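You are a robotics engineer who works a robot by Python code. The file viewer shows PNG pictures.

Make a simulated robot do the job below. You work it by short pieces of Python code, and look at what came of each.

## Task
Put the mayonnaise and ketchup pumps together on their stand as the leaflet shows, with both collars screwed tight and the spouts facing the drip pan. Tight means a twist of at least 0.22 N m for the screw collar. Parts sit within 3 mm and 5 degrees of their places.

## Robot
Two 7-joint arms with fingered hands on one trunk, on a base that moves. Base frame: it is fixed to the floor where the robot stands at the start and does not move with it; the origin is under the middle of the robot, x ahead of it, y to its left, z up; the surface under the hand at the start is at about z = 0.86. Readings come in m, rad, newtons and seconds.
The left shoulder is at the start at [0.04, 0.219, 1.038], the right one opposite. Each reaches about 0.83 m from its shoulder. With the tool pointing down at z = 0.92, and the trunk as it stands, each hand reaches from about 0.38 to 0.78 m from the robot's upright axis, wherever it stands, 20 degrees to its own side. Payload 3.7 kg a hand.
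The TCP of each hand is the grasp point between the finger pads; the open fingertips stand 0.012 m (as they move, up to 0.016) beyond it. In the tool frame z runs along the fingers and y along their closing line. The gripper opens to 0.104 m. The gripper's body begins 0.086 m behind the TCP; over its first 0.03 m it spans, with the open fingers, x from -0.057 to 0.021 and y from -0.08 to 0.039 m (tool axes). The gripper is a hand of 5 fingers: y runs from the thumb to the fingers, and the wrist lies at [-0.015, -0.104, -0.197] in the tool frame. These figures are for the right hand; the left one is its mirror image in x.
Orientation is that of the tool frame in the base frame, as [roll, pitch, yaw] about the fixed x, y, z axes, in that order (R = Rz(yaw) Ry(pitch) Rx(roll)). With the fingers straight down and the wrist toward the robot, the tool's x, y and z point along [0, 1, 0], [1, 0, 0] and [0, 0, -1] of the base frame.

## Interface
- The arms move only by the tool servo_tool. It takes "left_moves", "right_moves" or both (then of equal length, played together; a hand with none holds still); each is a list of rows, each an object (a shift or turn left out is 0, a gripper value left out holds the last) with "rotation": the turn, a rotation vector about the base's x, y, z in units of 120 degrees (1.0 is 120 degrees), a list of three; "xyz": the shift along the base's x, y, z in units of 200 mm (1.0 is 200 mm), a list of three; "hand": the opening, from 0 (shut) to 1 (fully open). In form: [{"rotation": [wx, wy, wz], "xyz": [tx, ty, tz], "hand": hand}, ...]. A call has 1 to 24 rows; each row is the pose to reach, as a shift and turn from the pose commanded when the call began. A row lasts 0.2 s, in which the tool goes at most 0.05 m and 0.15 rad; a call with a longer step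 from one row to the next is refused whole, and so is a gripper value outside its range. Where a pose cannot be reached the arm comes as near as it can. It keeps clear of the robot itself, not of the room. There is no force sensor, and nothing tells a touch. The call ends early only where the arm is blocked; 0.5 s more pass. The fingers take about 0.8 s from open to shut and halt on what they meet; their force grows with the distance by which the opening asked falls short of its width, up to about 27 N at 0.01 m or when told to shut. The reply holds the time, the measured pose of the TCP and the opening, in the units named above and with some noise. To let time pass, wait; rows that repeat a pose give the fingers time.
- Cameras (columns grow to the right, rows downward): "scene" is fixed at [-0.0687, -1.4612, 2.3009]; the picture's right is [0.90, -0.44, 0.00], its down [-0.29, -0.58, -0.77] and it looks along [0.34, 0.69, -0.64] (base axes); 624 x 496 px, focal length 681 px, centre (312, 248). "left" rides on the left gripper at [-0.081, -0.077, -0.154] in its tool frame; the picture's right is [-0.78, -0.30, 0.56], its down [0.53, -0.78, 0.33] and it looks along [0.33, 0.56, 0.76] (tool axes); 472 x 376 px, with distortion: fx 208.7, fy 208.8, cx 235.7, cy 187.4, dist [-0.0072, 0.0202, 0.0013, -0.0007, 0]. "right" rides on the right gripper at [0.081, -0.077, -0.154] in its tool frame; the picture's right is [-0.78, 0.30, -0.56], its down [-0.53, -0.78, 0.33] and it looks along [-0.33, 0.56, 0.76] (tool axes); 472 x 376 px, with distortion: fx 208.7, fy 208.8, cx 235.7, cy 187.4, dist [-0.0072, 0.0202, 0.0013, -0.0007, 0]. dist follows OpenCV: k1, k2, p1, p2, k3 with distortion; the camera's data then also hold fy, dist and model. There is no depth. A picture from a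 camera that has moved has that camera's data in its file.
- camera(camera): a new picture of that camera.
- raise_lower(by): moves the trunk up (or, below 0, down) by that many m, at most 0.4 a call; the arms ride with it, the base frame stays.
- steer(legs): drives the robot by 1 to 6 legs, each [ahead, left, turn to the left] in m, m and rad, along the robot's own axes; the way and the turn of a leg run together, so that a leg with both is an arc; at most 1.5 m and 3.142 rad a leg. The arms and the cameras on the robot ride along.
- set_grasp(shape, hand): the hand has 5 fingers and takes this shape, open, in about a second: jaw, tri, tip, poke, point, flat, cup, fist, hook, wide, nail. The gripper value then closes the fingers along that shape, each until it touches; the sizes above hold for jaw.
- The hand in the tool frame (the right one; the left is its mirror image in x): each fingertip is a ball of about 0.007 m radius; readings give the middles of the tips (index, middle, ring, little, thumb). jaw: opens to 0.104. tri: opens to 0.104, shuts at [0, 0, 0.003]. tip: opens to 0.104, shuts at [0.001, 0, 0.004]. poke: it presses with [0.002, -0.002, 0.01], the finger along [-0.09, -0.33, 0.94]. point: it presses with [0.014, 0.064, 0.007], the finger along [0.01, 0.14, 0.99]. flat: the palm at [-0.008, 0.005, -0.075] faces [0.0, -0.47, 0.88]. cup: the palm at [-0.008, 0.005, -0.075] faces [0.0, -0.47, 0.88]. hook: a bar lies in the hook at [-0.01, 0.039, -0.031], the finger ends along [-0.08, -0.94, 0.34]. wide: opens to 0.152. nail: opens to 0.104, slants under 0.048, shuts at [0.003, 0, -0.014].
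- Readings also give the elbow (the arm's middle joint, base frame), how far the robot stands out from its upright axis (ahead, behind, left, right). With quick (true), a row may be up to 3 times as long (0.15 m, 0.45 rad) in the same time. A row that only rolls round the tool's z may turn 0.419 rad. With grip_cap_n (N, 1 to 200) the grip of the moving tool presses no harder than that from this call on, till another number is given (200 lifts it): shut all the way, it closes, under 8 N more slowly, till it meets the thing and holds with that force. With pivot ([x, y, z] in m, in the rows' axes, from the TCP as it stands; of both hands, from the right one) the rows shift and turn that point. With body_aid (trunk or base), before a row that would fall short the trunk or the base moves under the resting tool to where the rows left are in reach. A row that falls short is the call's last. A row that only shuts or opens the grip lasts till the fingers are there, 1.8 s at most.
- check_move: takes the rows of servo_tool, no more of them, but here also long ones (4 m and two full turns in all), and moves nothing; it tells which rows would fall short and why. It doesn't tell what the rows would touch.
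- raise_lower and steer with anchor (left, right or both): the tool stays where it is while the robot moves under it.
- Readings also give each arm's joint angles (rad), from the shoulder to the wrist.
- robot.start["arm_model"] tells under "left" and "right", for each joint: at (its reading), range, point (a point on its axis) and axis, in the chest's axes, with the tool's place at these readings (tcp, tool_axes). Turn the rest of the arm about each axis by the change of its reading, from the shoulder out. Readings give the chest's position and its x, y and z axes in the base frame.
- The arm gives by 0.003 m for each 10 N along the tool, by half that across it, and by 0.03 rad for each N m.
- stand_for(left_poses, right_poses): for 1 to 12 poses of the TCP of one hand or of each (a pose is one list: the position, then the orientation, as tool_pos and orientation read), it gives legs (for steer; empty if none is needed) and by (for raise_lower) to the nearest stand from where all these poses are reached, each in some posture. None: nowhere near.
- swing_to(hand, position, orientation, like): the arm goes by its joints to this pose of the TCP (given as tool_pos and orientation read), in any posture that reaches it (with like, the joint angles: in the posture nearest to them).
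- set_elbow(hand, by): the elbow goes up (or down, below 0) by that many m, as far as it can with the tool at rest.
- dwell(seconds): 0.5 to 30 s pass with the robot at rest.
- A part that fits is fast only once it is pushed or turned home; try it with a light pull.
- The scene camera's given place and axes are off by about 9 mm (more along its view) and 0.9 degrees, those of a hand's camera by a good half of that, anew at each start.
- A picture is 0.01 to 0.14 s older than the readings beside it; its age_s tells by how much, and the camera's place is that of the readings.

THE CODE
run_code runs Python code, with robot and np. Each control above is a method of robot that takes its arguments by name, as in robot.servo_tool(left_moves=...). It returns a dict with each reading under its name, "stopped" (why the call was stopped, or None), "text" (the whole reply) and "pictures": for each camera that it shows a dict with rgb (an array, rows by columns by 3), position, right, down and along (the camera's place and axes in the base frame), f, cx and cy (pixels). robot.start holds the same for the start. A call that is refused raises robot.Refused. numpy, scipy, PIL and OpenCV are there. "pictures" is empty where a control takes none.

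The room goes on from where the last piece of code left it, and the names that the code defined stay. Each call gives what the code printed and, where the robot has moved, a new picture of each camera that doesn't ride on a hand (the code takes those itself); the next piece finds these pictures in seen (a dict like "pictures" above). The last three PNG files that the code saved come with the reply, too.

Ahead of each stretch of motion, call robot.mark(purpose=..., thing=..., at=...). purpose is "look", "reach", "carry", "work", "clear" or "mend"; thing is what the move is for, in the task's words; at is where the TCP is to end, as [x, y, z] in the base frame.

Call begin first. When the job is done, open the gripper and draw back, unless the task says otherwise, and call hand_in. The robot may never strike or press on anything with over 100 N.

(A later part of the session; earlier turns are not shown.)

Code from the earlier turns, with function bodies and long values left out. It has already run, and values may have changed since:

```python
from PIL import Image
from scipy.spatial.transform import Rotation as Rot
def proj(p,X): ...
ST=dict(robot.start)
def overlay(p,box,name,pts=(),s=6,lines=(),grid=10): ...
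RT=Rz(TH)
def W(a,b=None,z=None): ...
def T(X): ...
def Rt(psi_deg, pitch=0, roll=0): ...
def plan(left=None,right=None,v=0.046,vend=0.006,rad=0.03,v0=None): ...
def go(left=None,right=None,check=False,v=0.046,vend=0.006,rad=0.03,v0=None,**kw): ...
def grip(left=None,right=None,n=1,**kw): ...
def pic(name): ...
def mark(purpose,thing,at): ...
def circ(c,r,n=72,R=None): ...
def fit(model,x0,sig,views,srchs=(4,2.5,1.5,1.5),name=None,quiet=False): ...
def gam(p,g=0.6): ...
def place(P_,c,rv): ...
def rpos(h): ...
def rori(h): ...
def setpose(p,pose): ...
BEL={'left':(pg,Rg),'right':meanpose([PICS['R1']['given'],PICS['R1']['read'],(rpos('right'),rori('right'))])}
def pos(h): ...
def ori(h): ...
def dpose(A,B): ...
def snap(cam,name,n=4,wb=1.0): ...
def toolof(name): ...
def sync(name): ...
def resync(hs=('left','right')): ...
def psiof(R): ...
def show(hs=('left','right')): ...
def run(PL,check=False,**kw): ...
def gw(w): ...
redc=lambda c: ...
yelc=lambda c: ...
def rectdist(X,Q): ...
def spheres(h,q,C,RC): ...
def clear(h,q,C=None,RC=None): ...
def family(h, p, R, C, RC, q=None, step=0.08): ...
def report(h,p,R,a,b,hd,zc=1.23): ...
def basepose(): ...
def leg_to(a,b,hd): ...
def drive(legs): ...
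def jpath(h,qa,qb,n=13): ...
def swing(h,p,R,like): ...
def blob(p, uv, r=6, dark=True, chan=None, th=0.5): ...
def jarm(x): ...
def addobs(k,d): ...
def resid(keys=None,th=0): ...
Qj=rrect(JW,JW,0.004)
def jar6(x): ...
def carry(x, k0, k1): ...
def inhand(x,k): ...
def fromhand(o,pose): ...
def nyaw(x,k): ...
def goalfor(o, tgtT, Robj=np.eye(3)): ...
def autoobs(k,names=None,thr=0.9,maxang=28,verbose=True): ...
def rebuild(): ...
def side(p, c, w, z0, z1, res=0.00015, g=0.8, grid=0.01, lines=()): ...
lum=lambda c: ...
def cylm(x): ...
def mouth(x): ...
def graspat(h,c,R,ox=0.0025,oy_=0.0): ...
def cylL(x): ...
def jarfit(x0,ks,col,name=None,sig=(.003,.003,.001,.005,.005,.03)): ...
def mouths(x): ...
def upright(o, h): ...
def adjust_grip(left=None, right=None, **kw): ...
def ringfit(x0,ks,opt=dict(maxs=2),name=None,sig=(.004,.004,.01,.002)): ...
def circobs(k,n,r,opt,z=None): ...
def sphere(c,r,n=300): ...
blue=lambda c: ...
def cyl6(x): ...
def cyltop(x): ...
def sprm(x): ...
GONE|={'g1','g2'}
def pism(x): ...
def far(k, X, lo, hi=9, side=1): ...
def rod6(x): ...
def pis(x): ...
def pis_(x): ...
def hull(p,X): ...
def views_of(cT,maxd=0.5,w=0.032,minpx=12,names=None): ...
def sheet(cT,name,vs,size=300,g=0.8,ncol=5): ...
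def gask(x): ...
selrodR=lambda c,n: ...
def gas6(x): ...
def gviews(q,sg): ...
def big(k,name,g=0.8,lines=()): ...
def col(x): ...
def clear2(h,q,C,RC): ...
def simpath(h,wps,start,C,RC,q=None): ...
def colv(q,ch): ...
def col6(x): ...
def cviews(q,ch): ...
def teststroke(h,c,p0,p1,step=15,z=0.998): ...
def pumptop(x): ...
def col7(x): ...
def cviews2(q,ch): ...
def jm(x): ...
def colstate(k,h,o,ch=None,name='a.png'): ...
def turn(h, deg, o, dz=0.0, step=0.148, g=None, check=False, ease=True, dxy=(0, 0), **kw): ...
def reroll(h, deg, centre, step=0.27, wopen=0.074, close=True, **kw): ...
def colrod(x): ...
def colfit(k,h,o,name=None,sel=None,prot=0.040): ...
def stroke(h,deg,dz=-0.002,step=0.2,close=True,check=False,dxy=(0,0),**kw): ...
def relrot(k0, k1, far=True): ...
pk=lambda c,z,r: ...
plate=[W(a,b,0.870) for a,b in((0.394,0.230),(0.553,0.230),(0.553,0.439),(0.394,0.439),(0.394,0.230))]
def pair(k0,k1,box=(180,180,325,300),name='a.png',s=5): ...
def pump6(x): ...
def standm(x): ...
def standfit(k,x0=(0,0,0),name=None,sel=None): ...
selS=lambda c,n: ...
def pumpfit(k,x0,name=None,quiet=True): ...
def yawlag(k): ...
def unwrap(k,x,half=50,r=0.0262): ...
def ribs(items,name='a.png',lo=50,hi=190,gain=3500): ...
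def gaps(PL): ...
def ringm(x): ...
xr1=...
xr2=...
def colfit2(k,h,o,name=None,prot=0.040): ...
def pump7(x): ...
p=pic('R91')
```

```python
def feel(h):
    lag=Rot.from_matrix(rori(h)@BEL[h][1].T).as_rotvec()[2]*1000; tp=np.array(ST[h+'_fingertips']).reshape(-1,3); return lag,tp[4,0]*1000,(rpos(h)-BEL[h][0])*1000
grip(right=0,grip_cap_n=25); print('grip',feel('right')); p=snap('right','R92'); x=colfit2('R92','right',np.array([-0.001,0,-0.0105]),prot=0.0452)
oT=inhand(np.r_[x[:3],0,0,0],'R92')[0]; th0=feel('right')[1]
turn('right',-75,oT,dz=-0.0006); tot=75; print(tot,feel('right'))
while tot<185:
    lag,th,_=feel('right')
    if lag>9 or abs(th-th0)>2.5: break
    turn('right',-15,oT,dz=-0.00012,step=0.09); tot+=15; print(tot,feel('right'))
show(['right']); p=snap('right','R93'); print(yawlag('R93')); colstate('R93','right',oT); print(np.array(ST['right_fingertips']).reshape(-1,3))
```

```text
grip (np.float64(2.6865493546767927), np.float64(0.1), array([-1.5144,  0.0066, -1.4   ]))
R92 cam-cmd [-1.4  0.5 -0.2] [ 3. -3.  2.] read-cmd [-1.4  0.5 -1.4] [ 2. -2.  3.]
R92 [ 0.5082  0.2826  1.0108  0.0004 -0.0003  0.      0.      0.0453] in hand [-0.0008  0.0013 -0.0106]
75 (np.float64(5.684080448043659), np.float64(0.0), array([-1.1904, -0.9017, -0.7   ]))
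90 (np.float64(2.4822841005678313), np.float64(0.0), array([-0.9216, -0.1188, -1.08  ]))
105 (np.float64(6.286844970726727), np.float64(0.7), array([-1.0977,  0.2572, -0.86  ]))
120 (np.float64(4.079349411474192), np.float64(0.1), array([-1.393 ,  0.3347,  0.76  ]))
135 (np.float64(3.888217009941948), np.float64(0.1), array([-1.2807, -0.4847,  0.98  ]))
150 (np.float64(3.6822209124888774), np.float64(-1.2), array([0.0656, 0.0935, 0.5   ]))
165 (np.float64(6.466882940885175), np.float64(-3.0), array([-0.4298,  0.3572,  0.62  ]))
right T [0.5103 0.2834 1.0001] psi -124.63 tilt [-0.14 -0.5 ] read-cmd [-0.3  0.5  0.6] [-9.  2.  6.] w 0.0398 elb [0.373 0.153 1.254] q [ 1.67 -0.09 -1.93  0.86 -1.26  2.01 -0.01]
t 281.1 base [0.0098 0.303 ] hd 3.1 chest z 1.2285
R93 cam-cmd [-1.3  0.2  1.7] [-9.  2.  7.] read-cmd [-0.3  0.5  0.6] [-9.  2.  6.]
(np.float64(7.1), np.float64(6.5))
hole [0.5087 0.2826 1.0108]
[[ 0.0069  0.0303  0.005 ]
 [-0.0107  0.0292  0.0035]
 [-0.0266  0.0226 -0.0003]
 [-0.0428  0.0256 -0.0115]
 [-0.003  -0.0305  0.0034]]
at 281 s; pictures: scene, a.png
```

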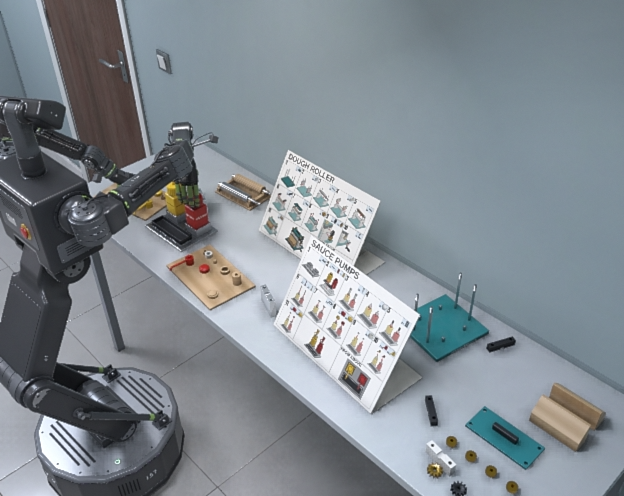

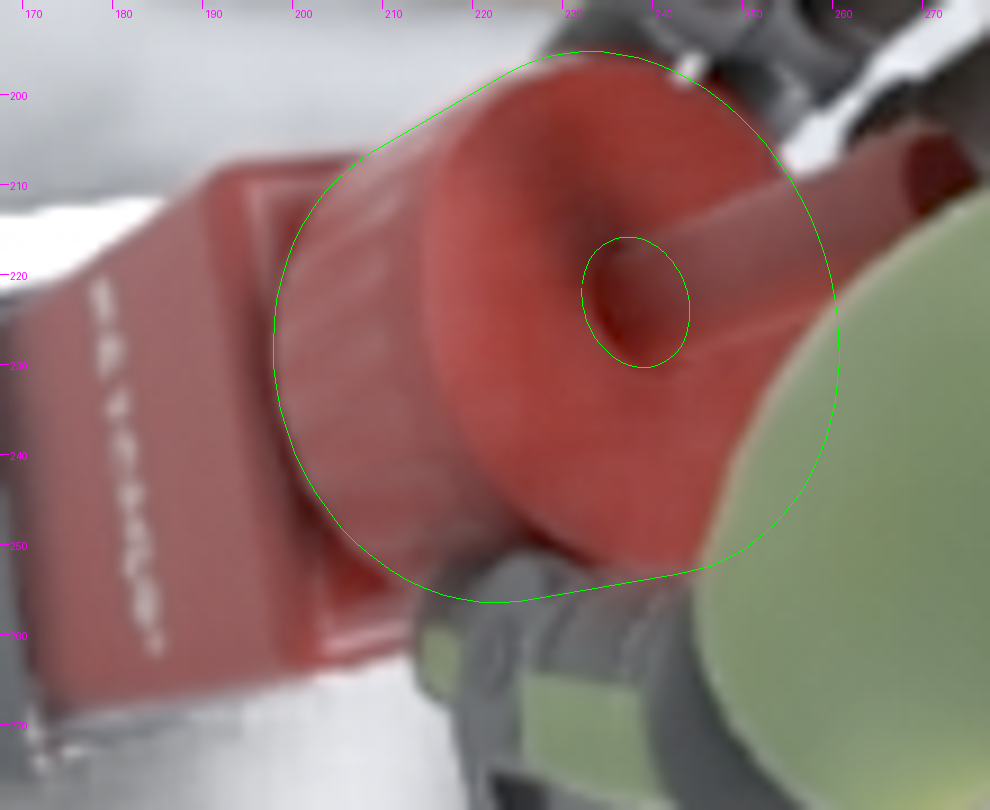

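```python
oT=np.array([-0.002,0.001,-0.0105]); k=94
while tot<200:
    turn('right',-8,oT,step=0.07); tot+=8; p=snap('right','R%d'%k,n=2); lg=yawlag('R%d'%k); k+=1
    print(tot,lg,feel('right'),ST['right_width'])
    if np.mean(lg)>15 or np.abs(feel('right')[2][:2]).max()>3: break
show(['right']); kk='R%d'%(k-1); print(kk); colstate(kk,'right',oT); print(np.array(ST['right_fingertips']).reshape(-1,3)); big(kk,'b.png',lines=[plate])
```

```text
R94 cam-cmd [ 1.5 -1.4  3. ] [-4.  2. 11.] read-cmd [-0.1  0.4  0.5] [-1.  2. 13.]
173 (np.float64(11.3), np.float64(13.1)) (np.float64(13.107444702847651), np.float64(-3.0), array([-0.257,  0.368,  0.52 ])) 0.0402
R95 cam-cmd [-0.7 -0.   1.7] [-4.  5. 22.] read-cmd [0.  0.5 0.5] [-3.  2. 22.]
181 (np.float64(21.6), np.float64(21.7)) (np.float64(21.730675455665484), np.float64(-3.0), array([-0.1407,  0.4795,  0.52  ])) 0.0402
right T [0.5104 0.2828 1.    ] psi -139.76 tilt [-0.12 -0.18] read-cmd [0.  0.5 0.5] [-3.  2. 22.] w 0.0402 elb [0.373 0.158 1.251] q [ 1.68 -0.11 -2.    0.74 -1.08  2.    0.15]
t 282.6 base [0.0098 0.303 ] hd 3.2 chest z 1.2258
R95
hole [0.5082 0.2834 1.0107]
[[ 0.0069  0.0303  0.005 ]
 [-0.0107  0.0292  0.0035]
 [-0.0266  0.0226 -0.0003]
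 [-0.0428  0.0256 -0.0115]
 [-0.003  -0.0305  0.0034]]
at 283 s; pictures: scene, a.png, b.png
```

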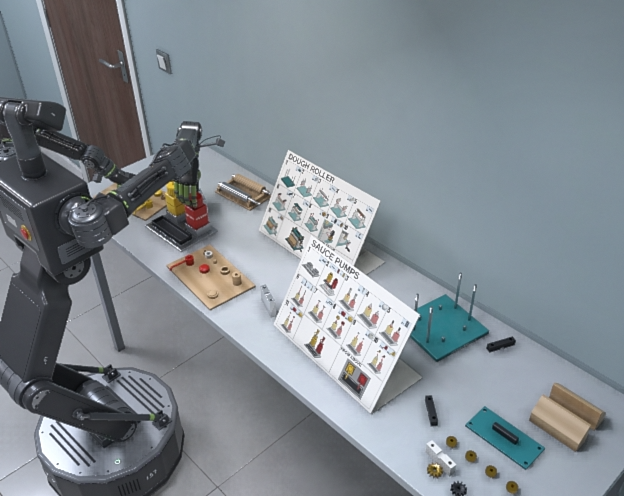

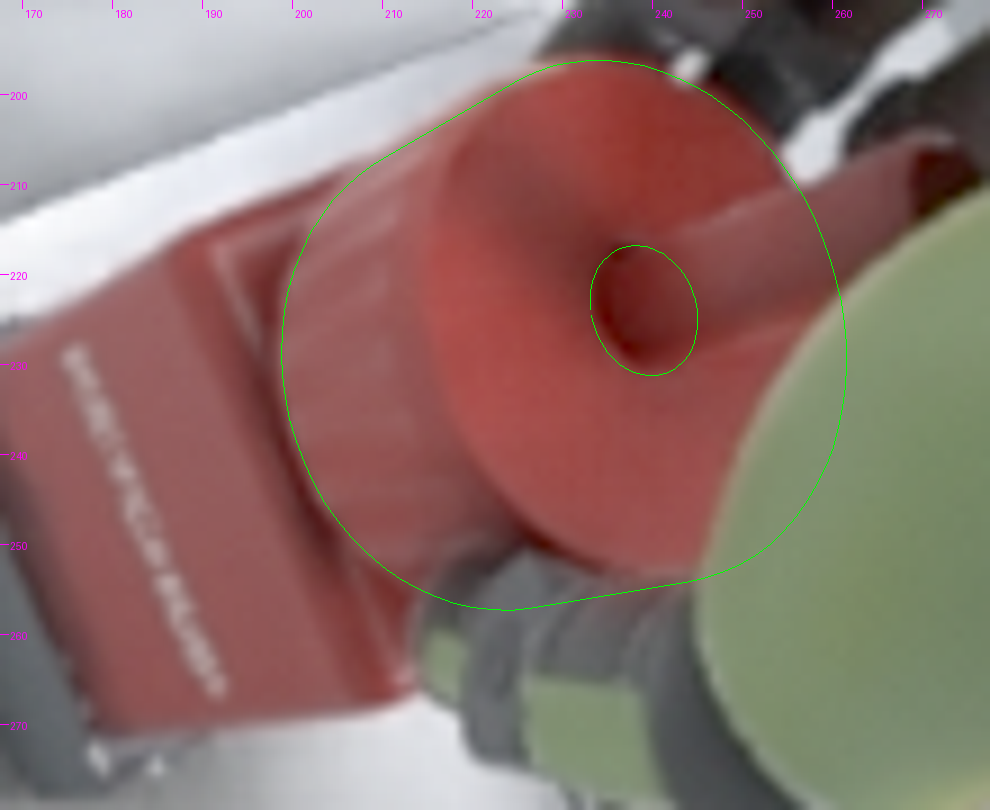

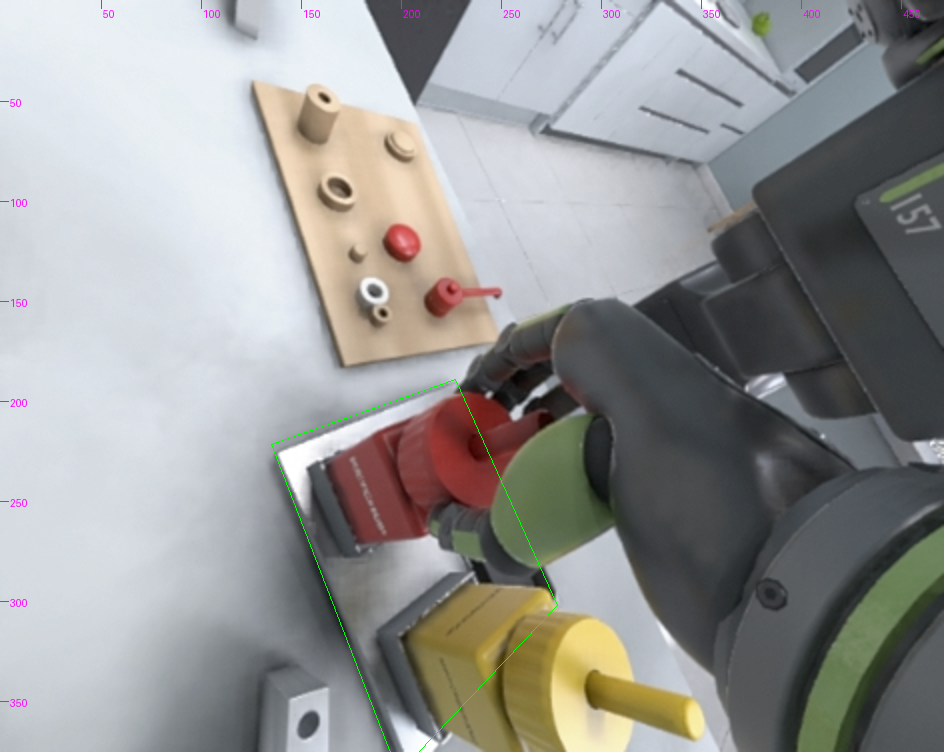

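```python
mark('clear','red screw collar',pos('right')+[0,0,0.1])
grip(right=gw(0.07),left=0,grip_cap_n=8); show(); p=snap('right','R96'); l=snap('left','L96'); print(yawlag('R95'),yawlag('R96')); relrot('R95','R96')
xr3=fit(ringm,xr2,[.003,.003,.0003,.002,.002,.0002,.0002,.0003],[(l,'top',dict(maxs=2.5,minG=4,chan=lum,pol=1,hm=False,sel=lambda c,n:c[1]<236)),(l,'hole',dict(maxs=2,minG=5,chan=lum,pol=-1,hm=False))],name='a.png'); print(inhand(np.r_[xr3[:3],0,0,0],'L96')[0])
pair('R95','R96',(150,180,290,300),'b.png')
```

```text
left T [0.4239 0.5684 0.8817] psi -34.96 tilt [ 0.08 -0.34] read-cmd [ 0.1  0.7 -0.5] [-6. -1.  1.] w 0.0167 elb [0.152 0.823 1.213] q [ 1.54  1.2  -2.06  2.03  1.02 -0.5   0.44]
right T [0.5103 0.2816 0.9988] psi -140.79 tilt [-0.21 -0.25] read-cmd [-0.2 -0.7 -0.7] [-4.  4.  4.] w 0.072 elb [0.371 0.158 1.251] q [ 1.68 -0.11 -2.    0.74 -1.07  2.    0.16]
t 284.5 base [0.0098 0.303 ] hd 3.1 chest z 1.2249
R96 cam-cmd [-0.3 -0.4  0.9] [-5.  6.  4.] read-cmd [-0.2 -0.7 -0.7] [-4.  4.  4.]
L96 cam-cmd [0.7 0.2 0.5] [-5. -2.  3.] read-cmd [ 0.1  0.7 -0.5] [-6. -1.  1.]
(np.float64(21.6), np.float64(21.7)) (np.float64(4.3), np.float64(3.7))
R95 R96 76 shift mm [-0.03 -0.74 -2.52] rot mrad [ -5.09   0.72 -17.16] med 0.103
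fit [ 0.4276  0.571   0.8828 -0.0006 -0.0007  0.0122  0.007   0.0138] 
 +- [0.0003 0.0001 0.0003 0.002  0.002  0.0001 0.0001 0.0003]
   [('L96', 'top', 58, 0.15), ('L96', 'hole', 44, 0.24)]
[ 0.0045  0.0011 -0.0006]
at 285 s; pictures: scene, a.png, b.png
```

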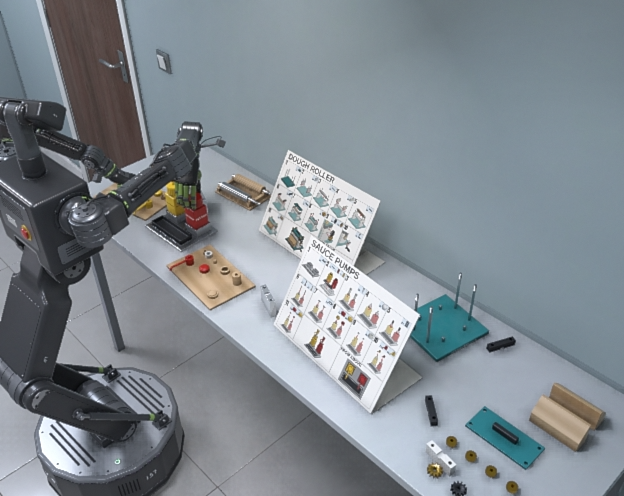

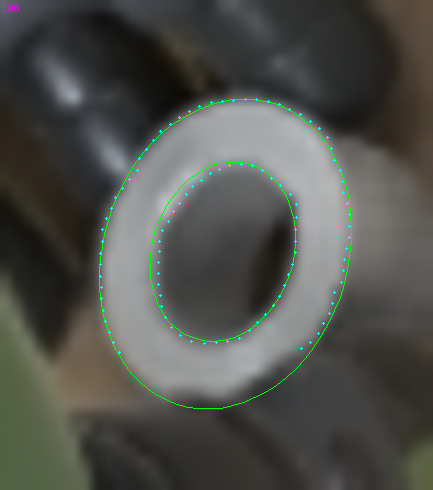

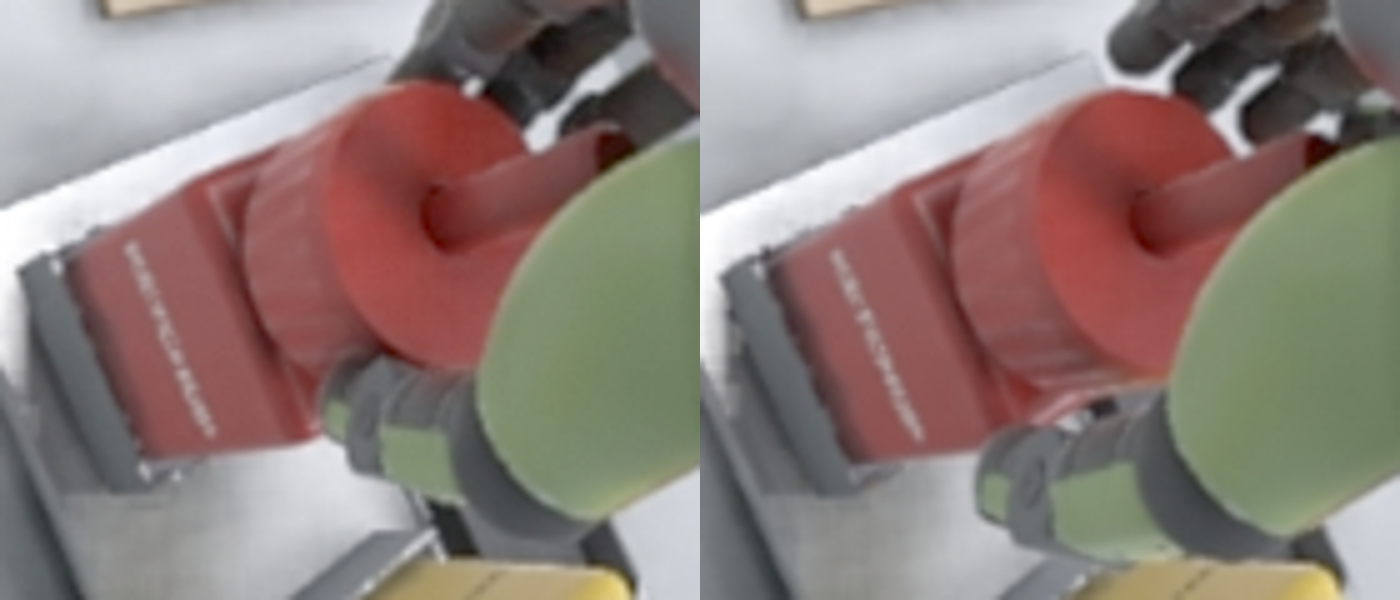

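```python
GONE.add('yring')
RL=Rt(-35); RR=Rt(-5); oRi=np.array([0.0045,0.0011,-0.0006])
pr=pos('right'); tr=graspat('right',W(0.4429,0.1395,0.905),RR,0.003,0.0)
Rr=[(pr+[0,0,0.105],Rt(-110)),(W(0.475,0.19,1.08),Rt(-65),gw(0.05)),(tr+[0,0,0.06],Rt(-18),gw(0.04)),(tr,RR)]
pl=pos('left'); tl=W(0.5046,0.3935,1.089)-RL@np.array([oRi[0],oRi[1],0])
L=[(pl+[0,0,0.05],None),(W(0.45,0.53,1.07),RL),(tl+[0,0,0.02],RL),(tl,RL)]
PL=plan(left=L,right=Rr,v=0.046,vend=0.007,v0=0.012)
print(gaps(PL))
if run(PL,check=True)['ok'] and min(gaps(PL))>0.05:
    mark('carry','white ring of the mayonnaise pump',W(0.5046,0.3935,1.021))
    run(PL); show()
    p=snap('right','R97'); l=snap('left','L97')
    overlay(gam(l,0.7),(195,180,325,290),'a.png',s=8); big('R97','b.png')
```

```text
[0.222, 0.219, 0.214, 0.208, 0.199, 0.195, 0.193, 0.176, 0.165, 0.155, 0.143, 0.128, 0.11, 0.105, 0.113, 0.124, 0.137, 0.152, 0.158, 0.162]
20 rows: in reach
left T [0.5007 0.3916 1.0887] psi -34.96 tilt [-0.06 -0.03] read-cmd [-0.4  1.2 -0.3] [-0.  1.  1.] w 0.0158 elb [0.279 0.72  1.317] q [ 1.92  0.66 -1.83  1.89  1.44 -0.9   0.67]
right T [0.4429 0.1418 0.9074] psi -4.77 tilt [0.15 0.04] read-cmd [-0.3 -0.7  2.4] [ 1. -3.  4.] w 0.0403 elb [ 0.302 -0.123  1.243] q [ 1.67  0.82 -2.19  2.24 -2.58  1.23 -1.25]
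t 289.7 base [0.0098 0.303 ] hd 3.1 chest z 1.232
R97 cam-cmd [-1.8 -0.2  3.1] [ 3. -1.  3.] read-cmd [-0.3 -0.7  2.4] [ 1. -3.  4.]
L97 cam-cmd [ 0.1 -0.8 -0.4] [-2.  0.  2.] read-cmd [-0.4  1.2 -0.3] [-0.  1.  1.]
at 290 s; pictures: scene, a.png, b.png
```

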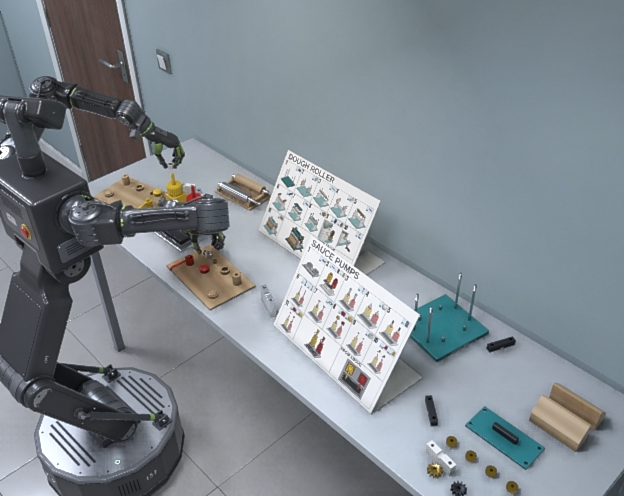

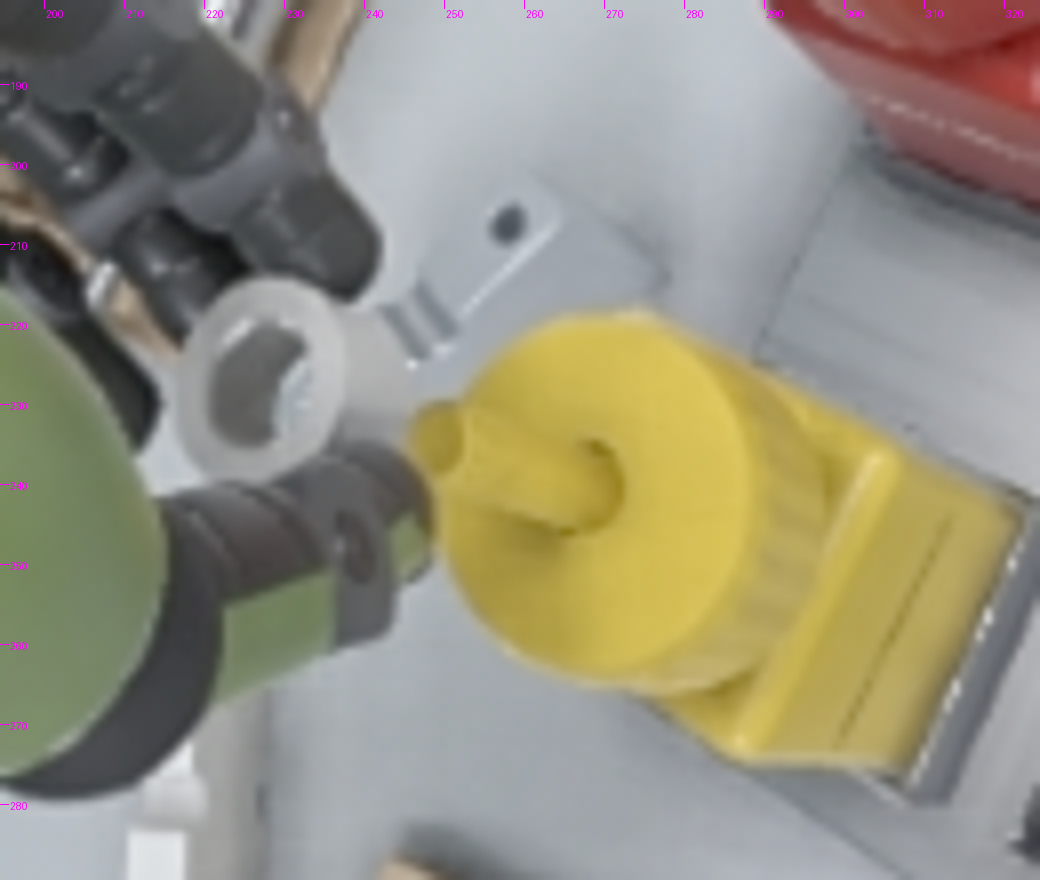

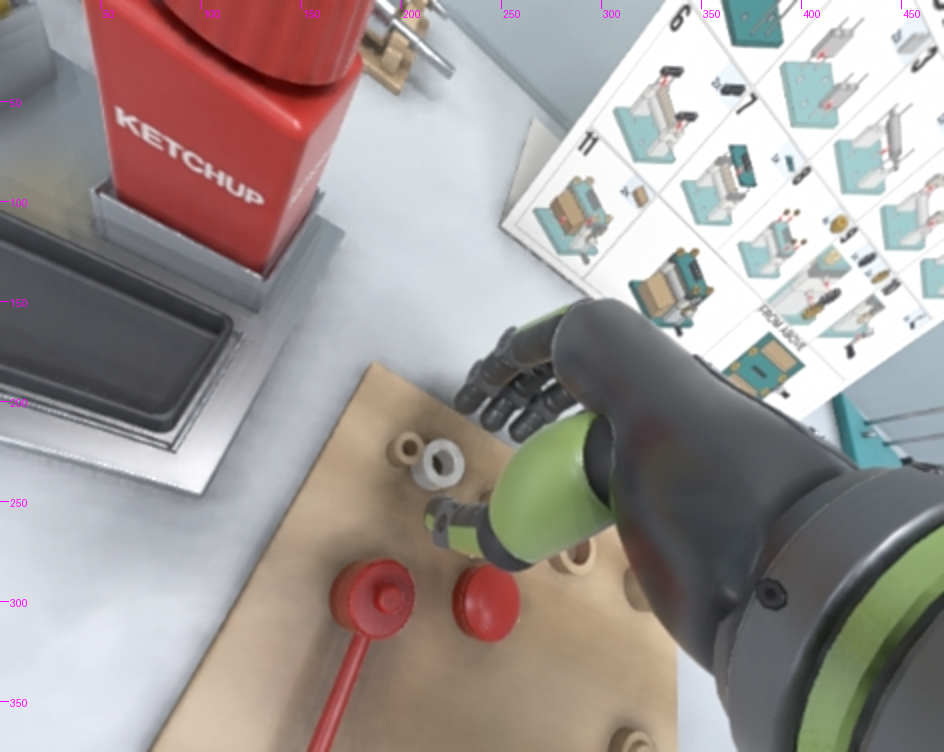

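```python
l=pic('L97'); p=pic('R97')
def ring2(x):
    d=ringm(x); d['hbot']=place(circ([0,0,-x[7]+0.0006],x[8]),W(x[:3]),[x[3],x[4],0]); return d
P_,R_=toolof('L97'); x0=np.r_[T(P_+R_@oRi),0,0,0.0121,0.0069,0.0145,0.0064]
def rviews(q,sg): return [(q,'top',dict(maxs=2.5,minG=3,chan=lum,pol=1,hm=False)),(q,'hole',dict(maxs=2,minG=5,chan=lum,pol=-1,hm=False,sel=lambda c,n:sg*n[0]<0.2)),(q,'hbot',dict(maxs=3,minG=5,chan=lum,pol=1,hm=False,sel=lambda c,n:sg*n[0]<-0.75))]
xa=fit(ring2,x0,[.002,.002,.0007,.1,.1,.0002,.0002,.0003,.0002],rviews(l,1),name='a.png'); oA=inhand(np.r_[xa[:5],0],'L97'); print(oA[0],np.rad2deg(xa[3:5]))
# the same fit on the ring as it stood on the board, for the bias
xb=fit(ring2,np.r_[xr1[:5],x0[5:]],[.002,.002,.0007,.1,.1,.0002,.0002,.0003,.0002],rviews(pic('L81'),1),name='b.png'); print(np.rad2deg(xb[3:5]))
def pump8(x):
    # collar centre a,b,z ; rod top a,b,z
    return {'top':circ(W(x[0],x[1],x[2]),0.026),'hole':circ(W(x[0],x[1],x[2]),0.0065),'rtop':circ(W(x[3],x[4],x[5]),0.0053),'rod':np.r_[circ(W(x[0],x[1],x[2]),0.0057),circ(W(x[3],x[4],x[5]-0.0006),0.0057)]}
xp8=fit(pump8,[0.5046,0.3935,1.008,0.5046,0.3935,1.0535],[.003,.003,.001,.003,.003,.0005],[(l,'top',dict(maxs=3,minG=4,chan=yelc,pol=1,hm=False,sel=lambda c,n:n[0]<0.1 and not 226<c[1]<244)),(l,'top',dict(maxs=2,minG=2,chan=lum,pol=1,hm=False,sel=lambda c,n:n[0]>0.6)),(l,'rod',dict(maxs=2.5,minG=4,chan=yelc,pol=1,hm=False,sel=lambda c,n:c[0]<251 and c[1]<235)),(l,'rtop',dict(maxs=2,minG=2,chan=lum,pol=-1,hm=False,sel=lambda c,n:n[0]>0.4))],name='c.png')
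```

```text
fit [0.5048 0.3944 1.0893 0.0863 0.0144 0.012  0.0068 0.0144 0.0065] 
 +- [0.0005 0.0002 0.0007 0.0278 0.0209 0.0002 0.0002 0.0003 0.0002]
   [('L97', 'top', 65, 0.25), ('L97', 'hole', 23, 0.54), ('L97', 'hbot', 11, 0.25)]
[ 0.0053  0.001  -0.0006] [4.9454 0.8226]
fit [ 0.4256  0.5701  0.8829 -0.0042  0.0101  0.0122  0.0068  0.0145  0.0064] 
 +- [0.0005 0.0001 0.0007 0.0273 0.0234 0.0001 0.0002 0.0003 0.0002]
   [('L81', 'top', 71, 0.06), ('L81', 'hole', 22, 0.34), ('L81', 'hbot', 1, 1.08)]
[-0.238   0.5763]
fit [0.504  0.3945 1.0067 0.503  0.3947 1.0535] 
 +- [0.0003 0.0002 0.0007 0.0004 0.0004 0.0005]
   [('L97', 'top', 49, 0.35), ('L97', 'top', 43, 0.08), ('L97', 'rod', 7, 0.93), ('L97', 'rtop', 12, 0.08)]
at 290 s; pictures: a.png, b.png, c.png
```

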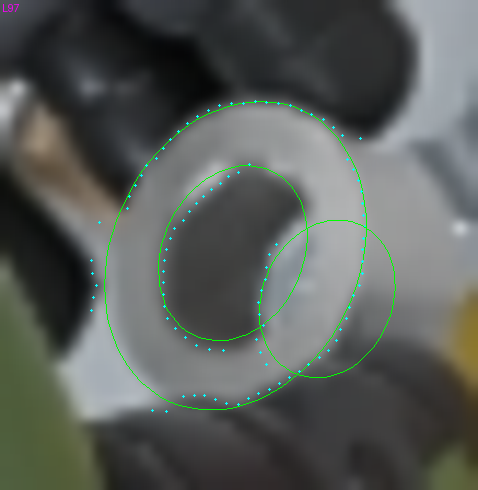

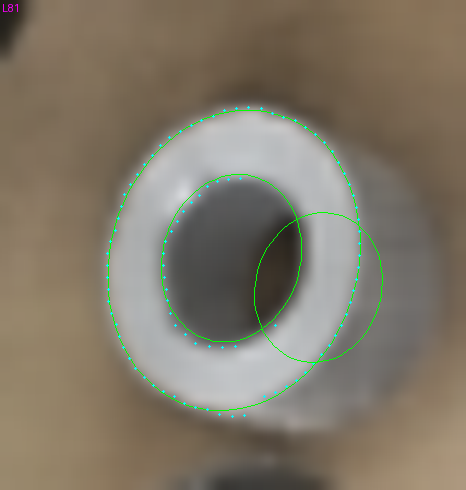

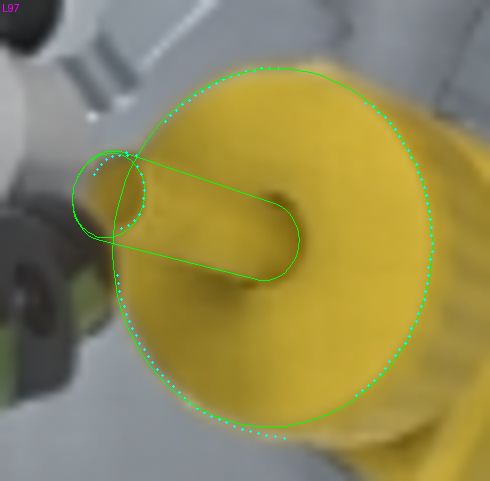

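```python
tiles=[]
for k,xx in (('L96',np.r_[xr3[:5],x0[5:]]),('L97',xa)):
    q=pic(k); M=ring2(xx); 
    for ln in ([],[M['top'],hull(q,M['out']),M['hbot']]):
        overlay(gam(q,0.8),(210,208,258,246),'a.png',s=14,lines=ln,grid=5); tiles.append(Image.open('a.png').copy())
w,h_=tiles[0].size; im=Image.new('RGB',(2*w,2*h_)); [im.paste(t,((i%2)*w,(i//2)*h_)) for i,t in enumerate(tiles)]; im.save('a.png')
```

```text
at 290 s; pictures: a.png
```

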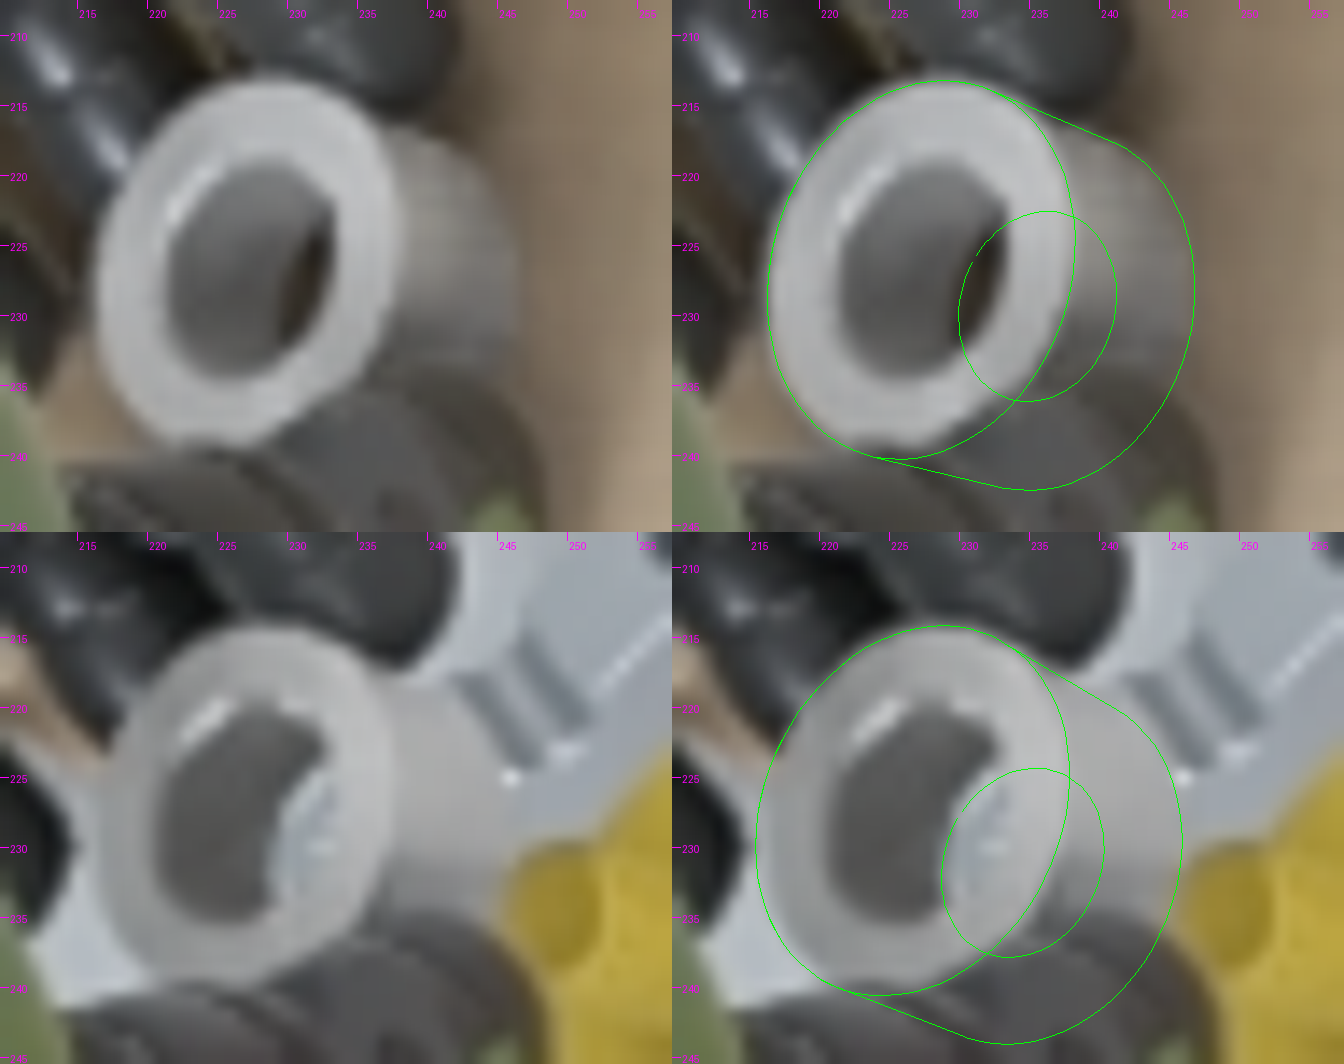

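```python
sync('L97'); sync('R97')
xs=fit(ringm,[0.4429,0.1395,0.8828,0,0,0.0122,0.0069,0.014],[.003,.003,.0003,.002,.002,.0002,.0002,.0003],[(p,'top',dict(maxs=2.5,minG=4,chan=blue,pol=1,sel=lambda c,n:n[0]>-0.2)),(p,'hole',dict(maxs=2,minG=5,chan=lum,pol=-1))],name='b.png')
oA=inhand(np.r_[xa[:3],0.4*xa[3:5],0],'L97')
pg,Rg=goalfor(upright(oA,'left'),[0.5033,0.3946,1.0535+0.0145+0.003])
RR=Rt(-5); tr=graspat('right',W(xs[0],xs[1],0.8822),RR,0.0035,0.0005)
go(left=[(pg,Rg)],right=[(tr+[0,0,0.015],RR),(tr,RR,gw(0.034))],v=0.010,vend=0.003,v0=0.005,rad=0.01); show()
p=snap('right','R98'); l=snap('left','L98')
x8=fit(pump8,xp8,[.003,.003,.0005,.003,.003,.0005],[(l,'top',dict(maxs=3,minG=4,chan=yelc,pol=1,hm=False,sel=lambda c,n:n[0]<0.1 and (c[1]<222 or c[1]>256))),(l,'top',dict(maxs=2,minG=2,chan=lum,pol=1,hm=False,sel=lambda c,n:n[0]>0.6))],name='c.png')
xx=fromhand(oA,toolof('L98')); print('ring top',xx,'rod top',xp8[3:5]+x8[:2]-xp8[:2])
M=ring2(np.r_[xx[:5],xa[5:]]); rt=W(*(xp8[3:5]+x8[:2]-xp8[:2]),1.0535)
overlay(gam(l,0.8),(205,200,275,260),'a.png',s=14,lines=[M['top'],M['hbot'],circ(rt,0.0055)],grid=5)
xs2=fit(ringm,xs,[.003,.003,.0003,.002,.002,.0002,.0002,.0003],[(p,'top',dict(maxs=2.5,minG=4,chan=blue,pol=1,sel=lambda c,n:n[0]>-0.2)),(p,'hole',dict(maxs=2,minG=5,chan=lum,pol=-1))]); print(inhand(np.r_[xs2[:3],0,0,0],'R98')[0])
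```

```text
fit [ 0.444   0.1383  0.8828 -0.0001 -0.      0.0124  0.0068  0.014 ] 
 +- [0.0002 0.0002 0.0003 0.002  0.002  0.0001 0.0001 0.0003]
   [('R97', 'top', 34, 0.16), ('R97', 'hole', 39, 0.15)]
left T [0.4997 0.3899 1.0701] psi -35.00 tilt [ 0.33 -1.49] read-cmd [ 0.2 -0.9 -0.5] [ 9. -0. -1.] w 0.0158 elb [0.276 0.723 1.305] q [ 1.88  0.68 -1.84  1.92  1.36 -0.86  0.71]
right T [0.4432 0.1418 0.8817] psi -4.65 tilt [0.15 0.05] read-cmd [-0.7 -0.1 -0.5] [ 1. -3.  6.] w 0.0341 elb [ 0.306 -0.115  1.229] q [ 1.6   0.8  -2.2   2.19 -2.64  1.2  -1.22]
t 290.7 base [0.0098 0.303 ] hd 3.1 chest z 1.232
R98 cam-cmd [ 1.2  0.1 -0. ] [ 1. -2.  5.] read-cmd [-0.7 -0.1 -0.5] [ 1. -3.  6.]
L98 cam-cmd [ 1.  -1.7 -0.2] [ 7. -1.  1.] read-cmd [ 0.2 -0.9 -0.5] [ 9. -0. -1.]
fit [0.5053 0.3942 1.0067 0.503  0.3947 1.0535] 
 +- [0.0002 0.0001 0.0004 0.003  0.003  0.0005]
   [('L98', 'top', 32, 0.11), ('L98', 'top', 45, 0.07)]
ring top [ 0.5037  0.3937  1.0708  0.0056 -0.0006 -0.0002] rod top [0.5044 0.3945]
fit [ 0.4427  0.138   0.8828 -0.0002 -0.0001  0.0125  0.0069  0.014 ] 
 +- [0.0002 0.0002 0.0003 0.002  0.002  0.0001 0.0001 0.0003]
   [('R98', 'top', 32, 0.21), ('R98', 'hole', 42, 0.31)]
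[-0.004  -0.001  -0.0008]
at 291 s; pictures: scene, b.png, c.png, a.png
```

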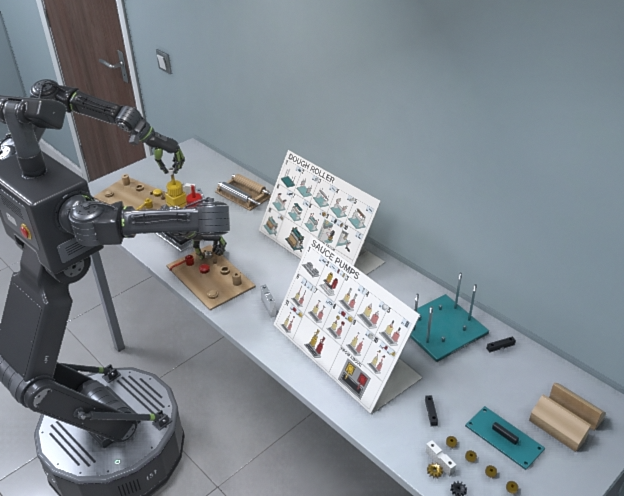

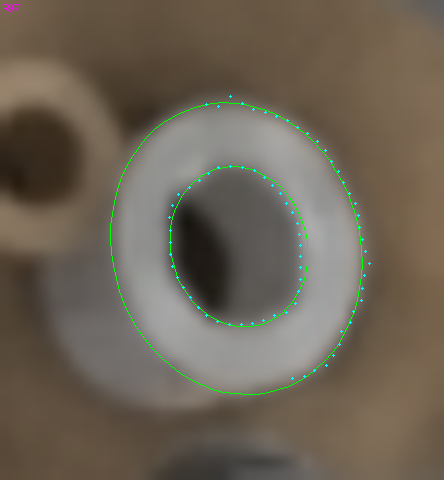

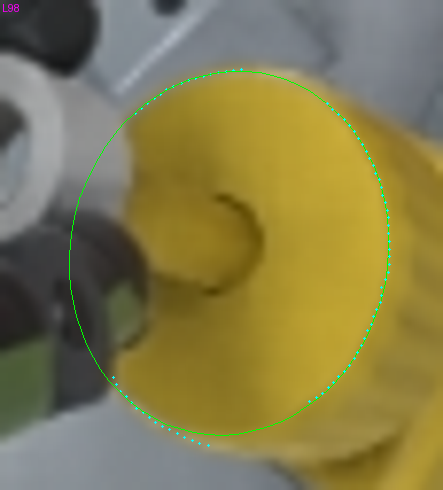

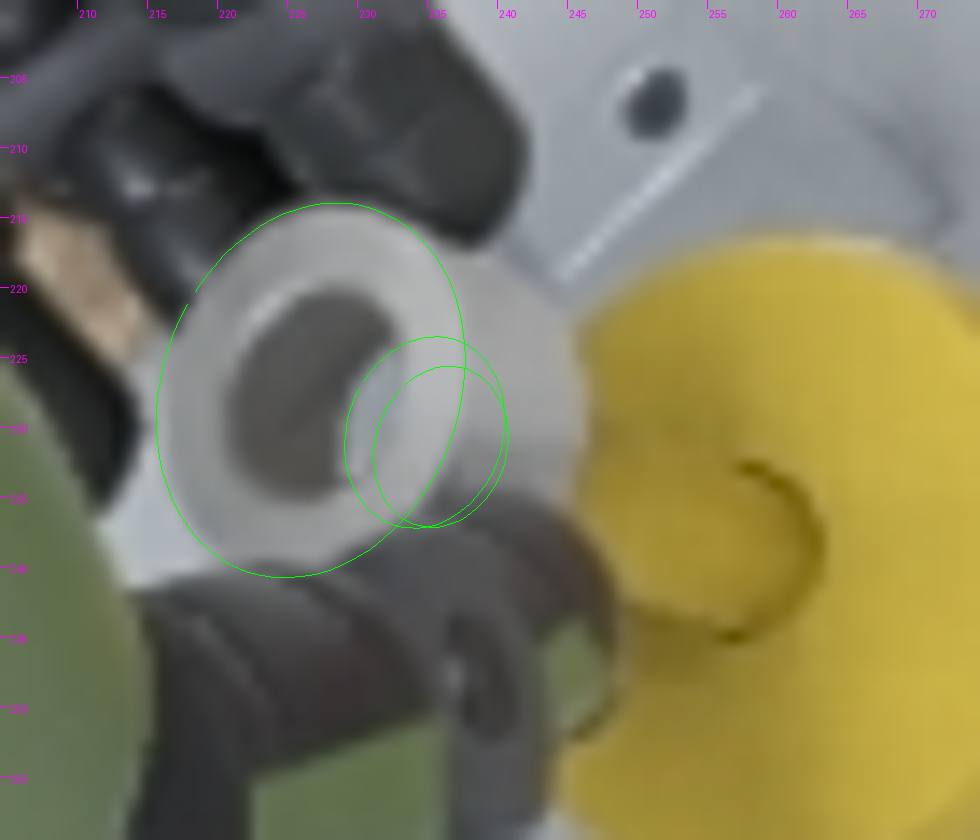

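```python
p0=pos('left'); go(left=[(p0+RT@[0.0003,0.0008,-0.003],None)],v=0.002,vend=0.002,v0=0.002); show(['left'])
l=snap('left','L99')
x9=fit(pump8,xp8,[.003,.003,.0005,.003,.003,.0005],[(l,'top',dict(maxs=3,minG=4,chan=yelc,pol=1,hm=False,sel=lambda c,n:n[0]<0.1 and (c[1]<222 or c[1]>256))),(l,'top',dict(maxs=2,minG=2,chan=lum,pol=1,hm=False,sel=lambda c,n:n[0]>0.6))])
xx=fromhand(oA,toolof('L99')); print('ring top',xx,'rod top',xp8[3:5]+x9[:2]-xp8[:2])
M=ring2(np.r_[xx[:5],xa[5:]]); rt=W(*(xp8[3:5]+x9[:2]-xp8[:2]),1.0535)
overlay(gam(l,0.8),(205,200,275,260),'a.png',s=14,lines=[M['top'],circ(rt,0.0055),circ(W(x9[:3]),0.0065)],grid=5)
```

```text
left T [0.5    0.3906 1.0667] psi -35.00 tilt [ 0.33 -1.49] read-cmd [ 0.3 -1.  -0.9] [ 9. -0. -1.] w 0.0158 elb [0.28  0.723 1.303] q [ 1.87  0.68 -1.85  1.92  1.36 -0.85  0.71]
t 291.4 base [0.0098 0.303 ] hd 3.1 chest z 1.232
L99 cam-cmd [ 0.9 -2.1  0.4] [ 7. -0. -0.] read-cmd [ 0.3 -1.  -0.9] [ 9. -0. -1.]
fit [0.5045 0.3942 1.0065 0.503  0.3947 1.0535] 
 +- [0.0002 0.0001 0.0004 0.003  0.003  0.0005]
   [('L99', 'top', 34, 0.18), ('L99', 'top', 45, 0.09)]
ring top [ 0.504   0.3944  1.0679  0.0054 -0.0003 -0.0005] rod top [0.5036 0.3944]
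at 291 s; pictures: scene, a.png
```

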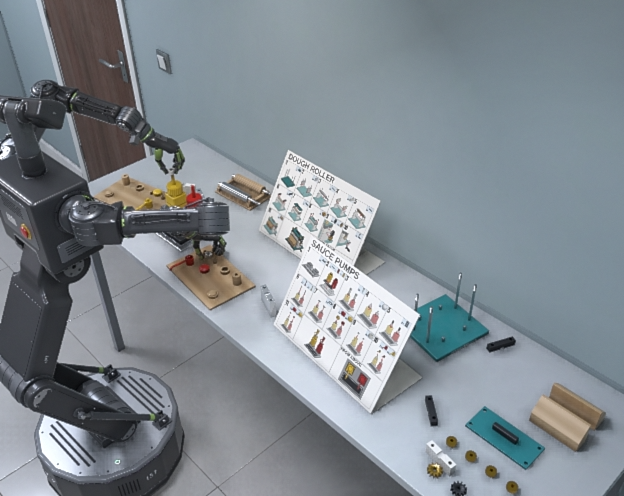

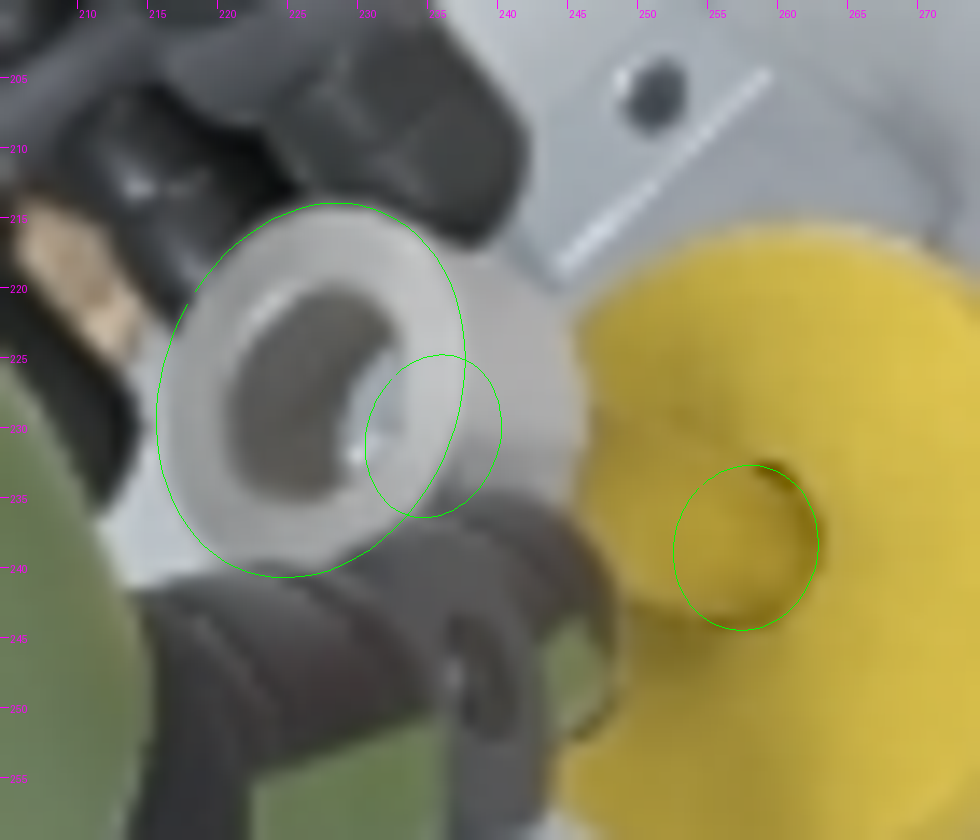

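```python
s=snap('scene','S99',n=12)
u,v=proj(s,W(0.504,0.394,1.05)); print(u,v)
xx=fromhand(oA,toolof('L99')); M=ring2(np.r_[xx[:5],xa[5:]])
tiles=[]
for ln in ([],[hull(s,M['out']),[W(0.5036,0.3944,1.0535),W(0.5045,0.3942,1.007)],circ(W(0.5045,0.3942,1.007),0.026)]):
    overlay(gam(s,0.7),(int(u-16),int(v-16),int(u+16),int(v+24)),'a.png',s=22,lines=ln,grid=5); tiles.append(Image.open('a.png').copy())
w,h_=tiles[0].size; im=Image.new('RGB',(2*w,h_)); [im.paste(t,(i*w,0)) for i,t in enumerate(tiles)]; im.save('a.png')
```

```text
171.96308960913905 173.76424418957922
at 291 s; pictures: a.png
```

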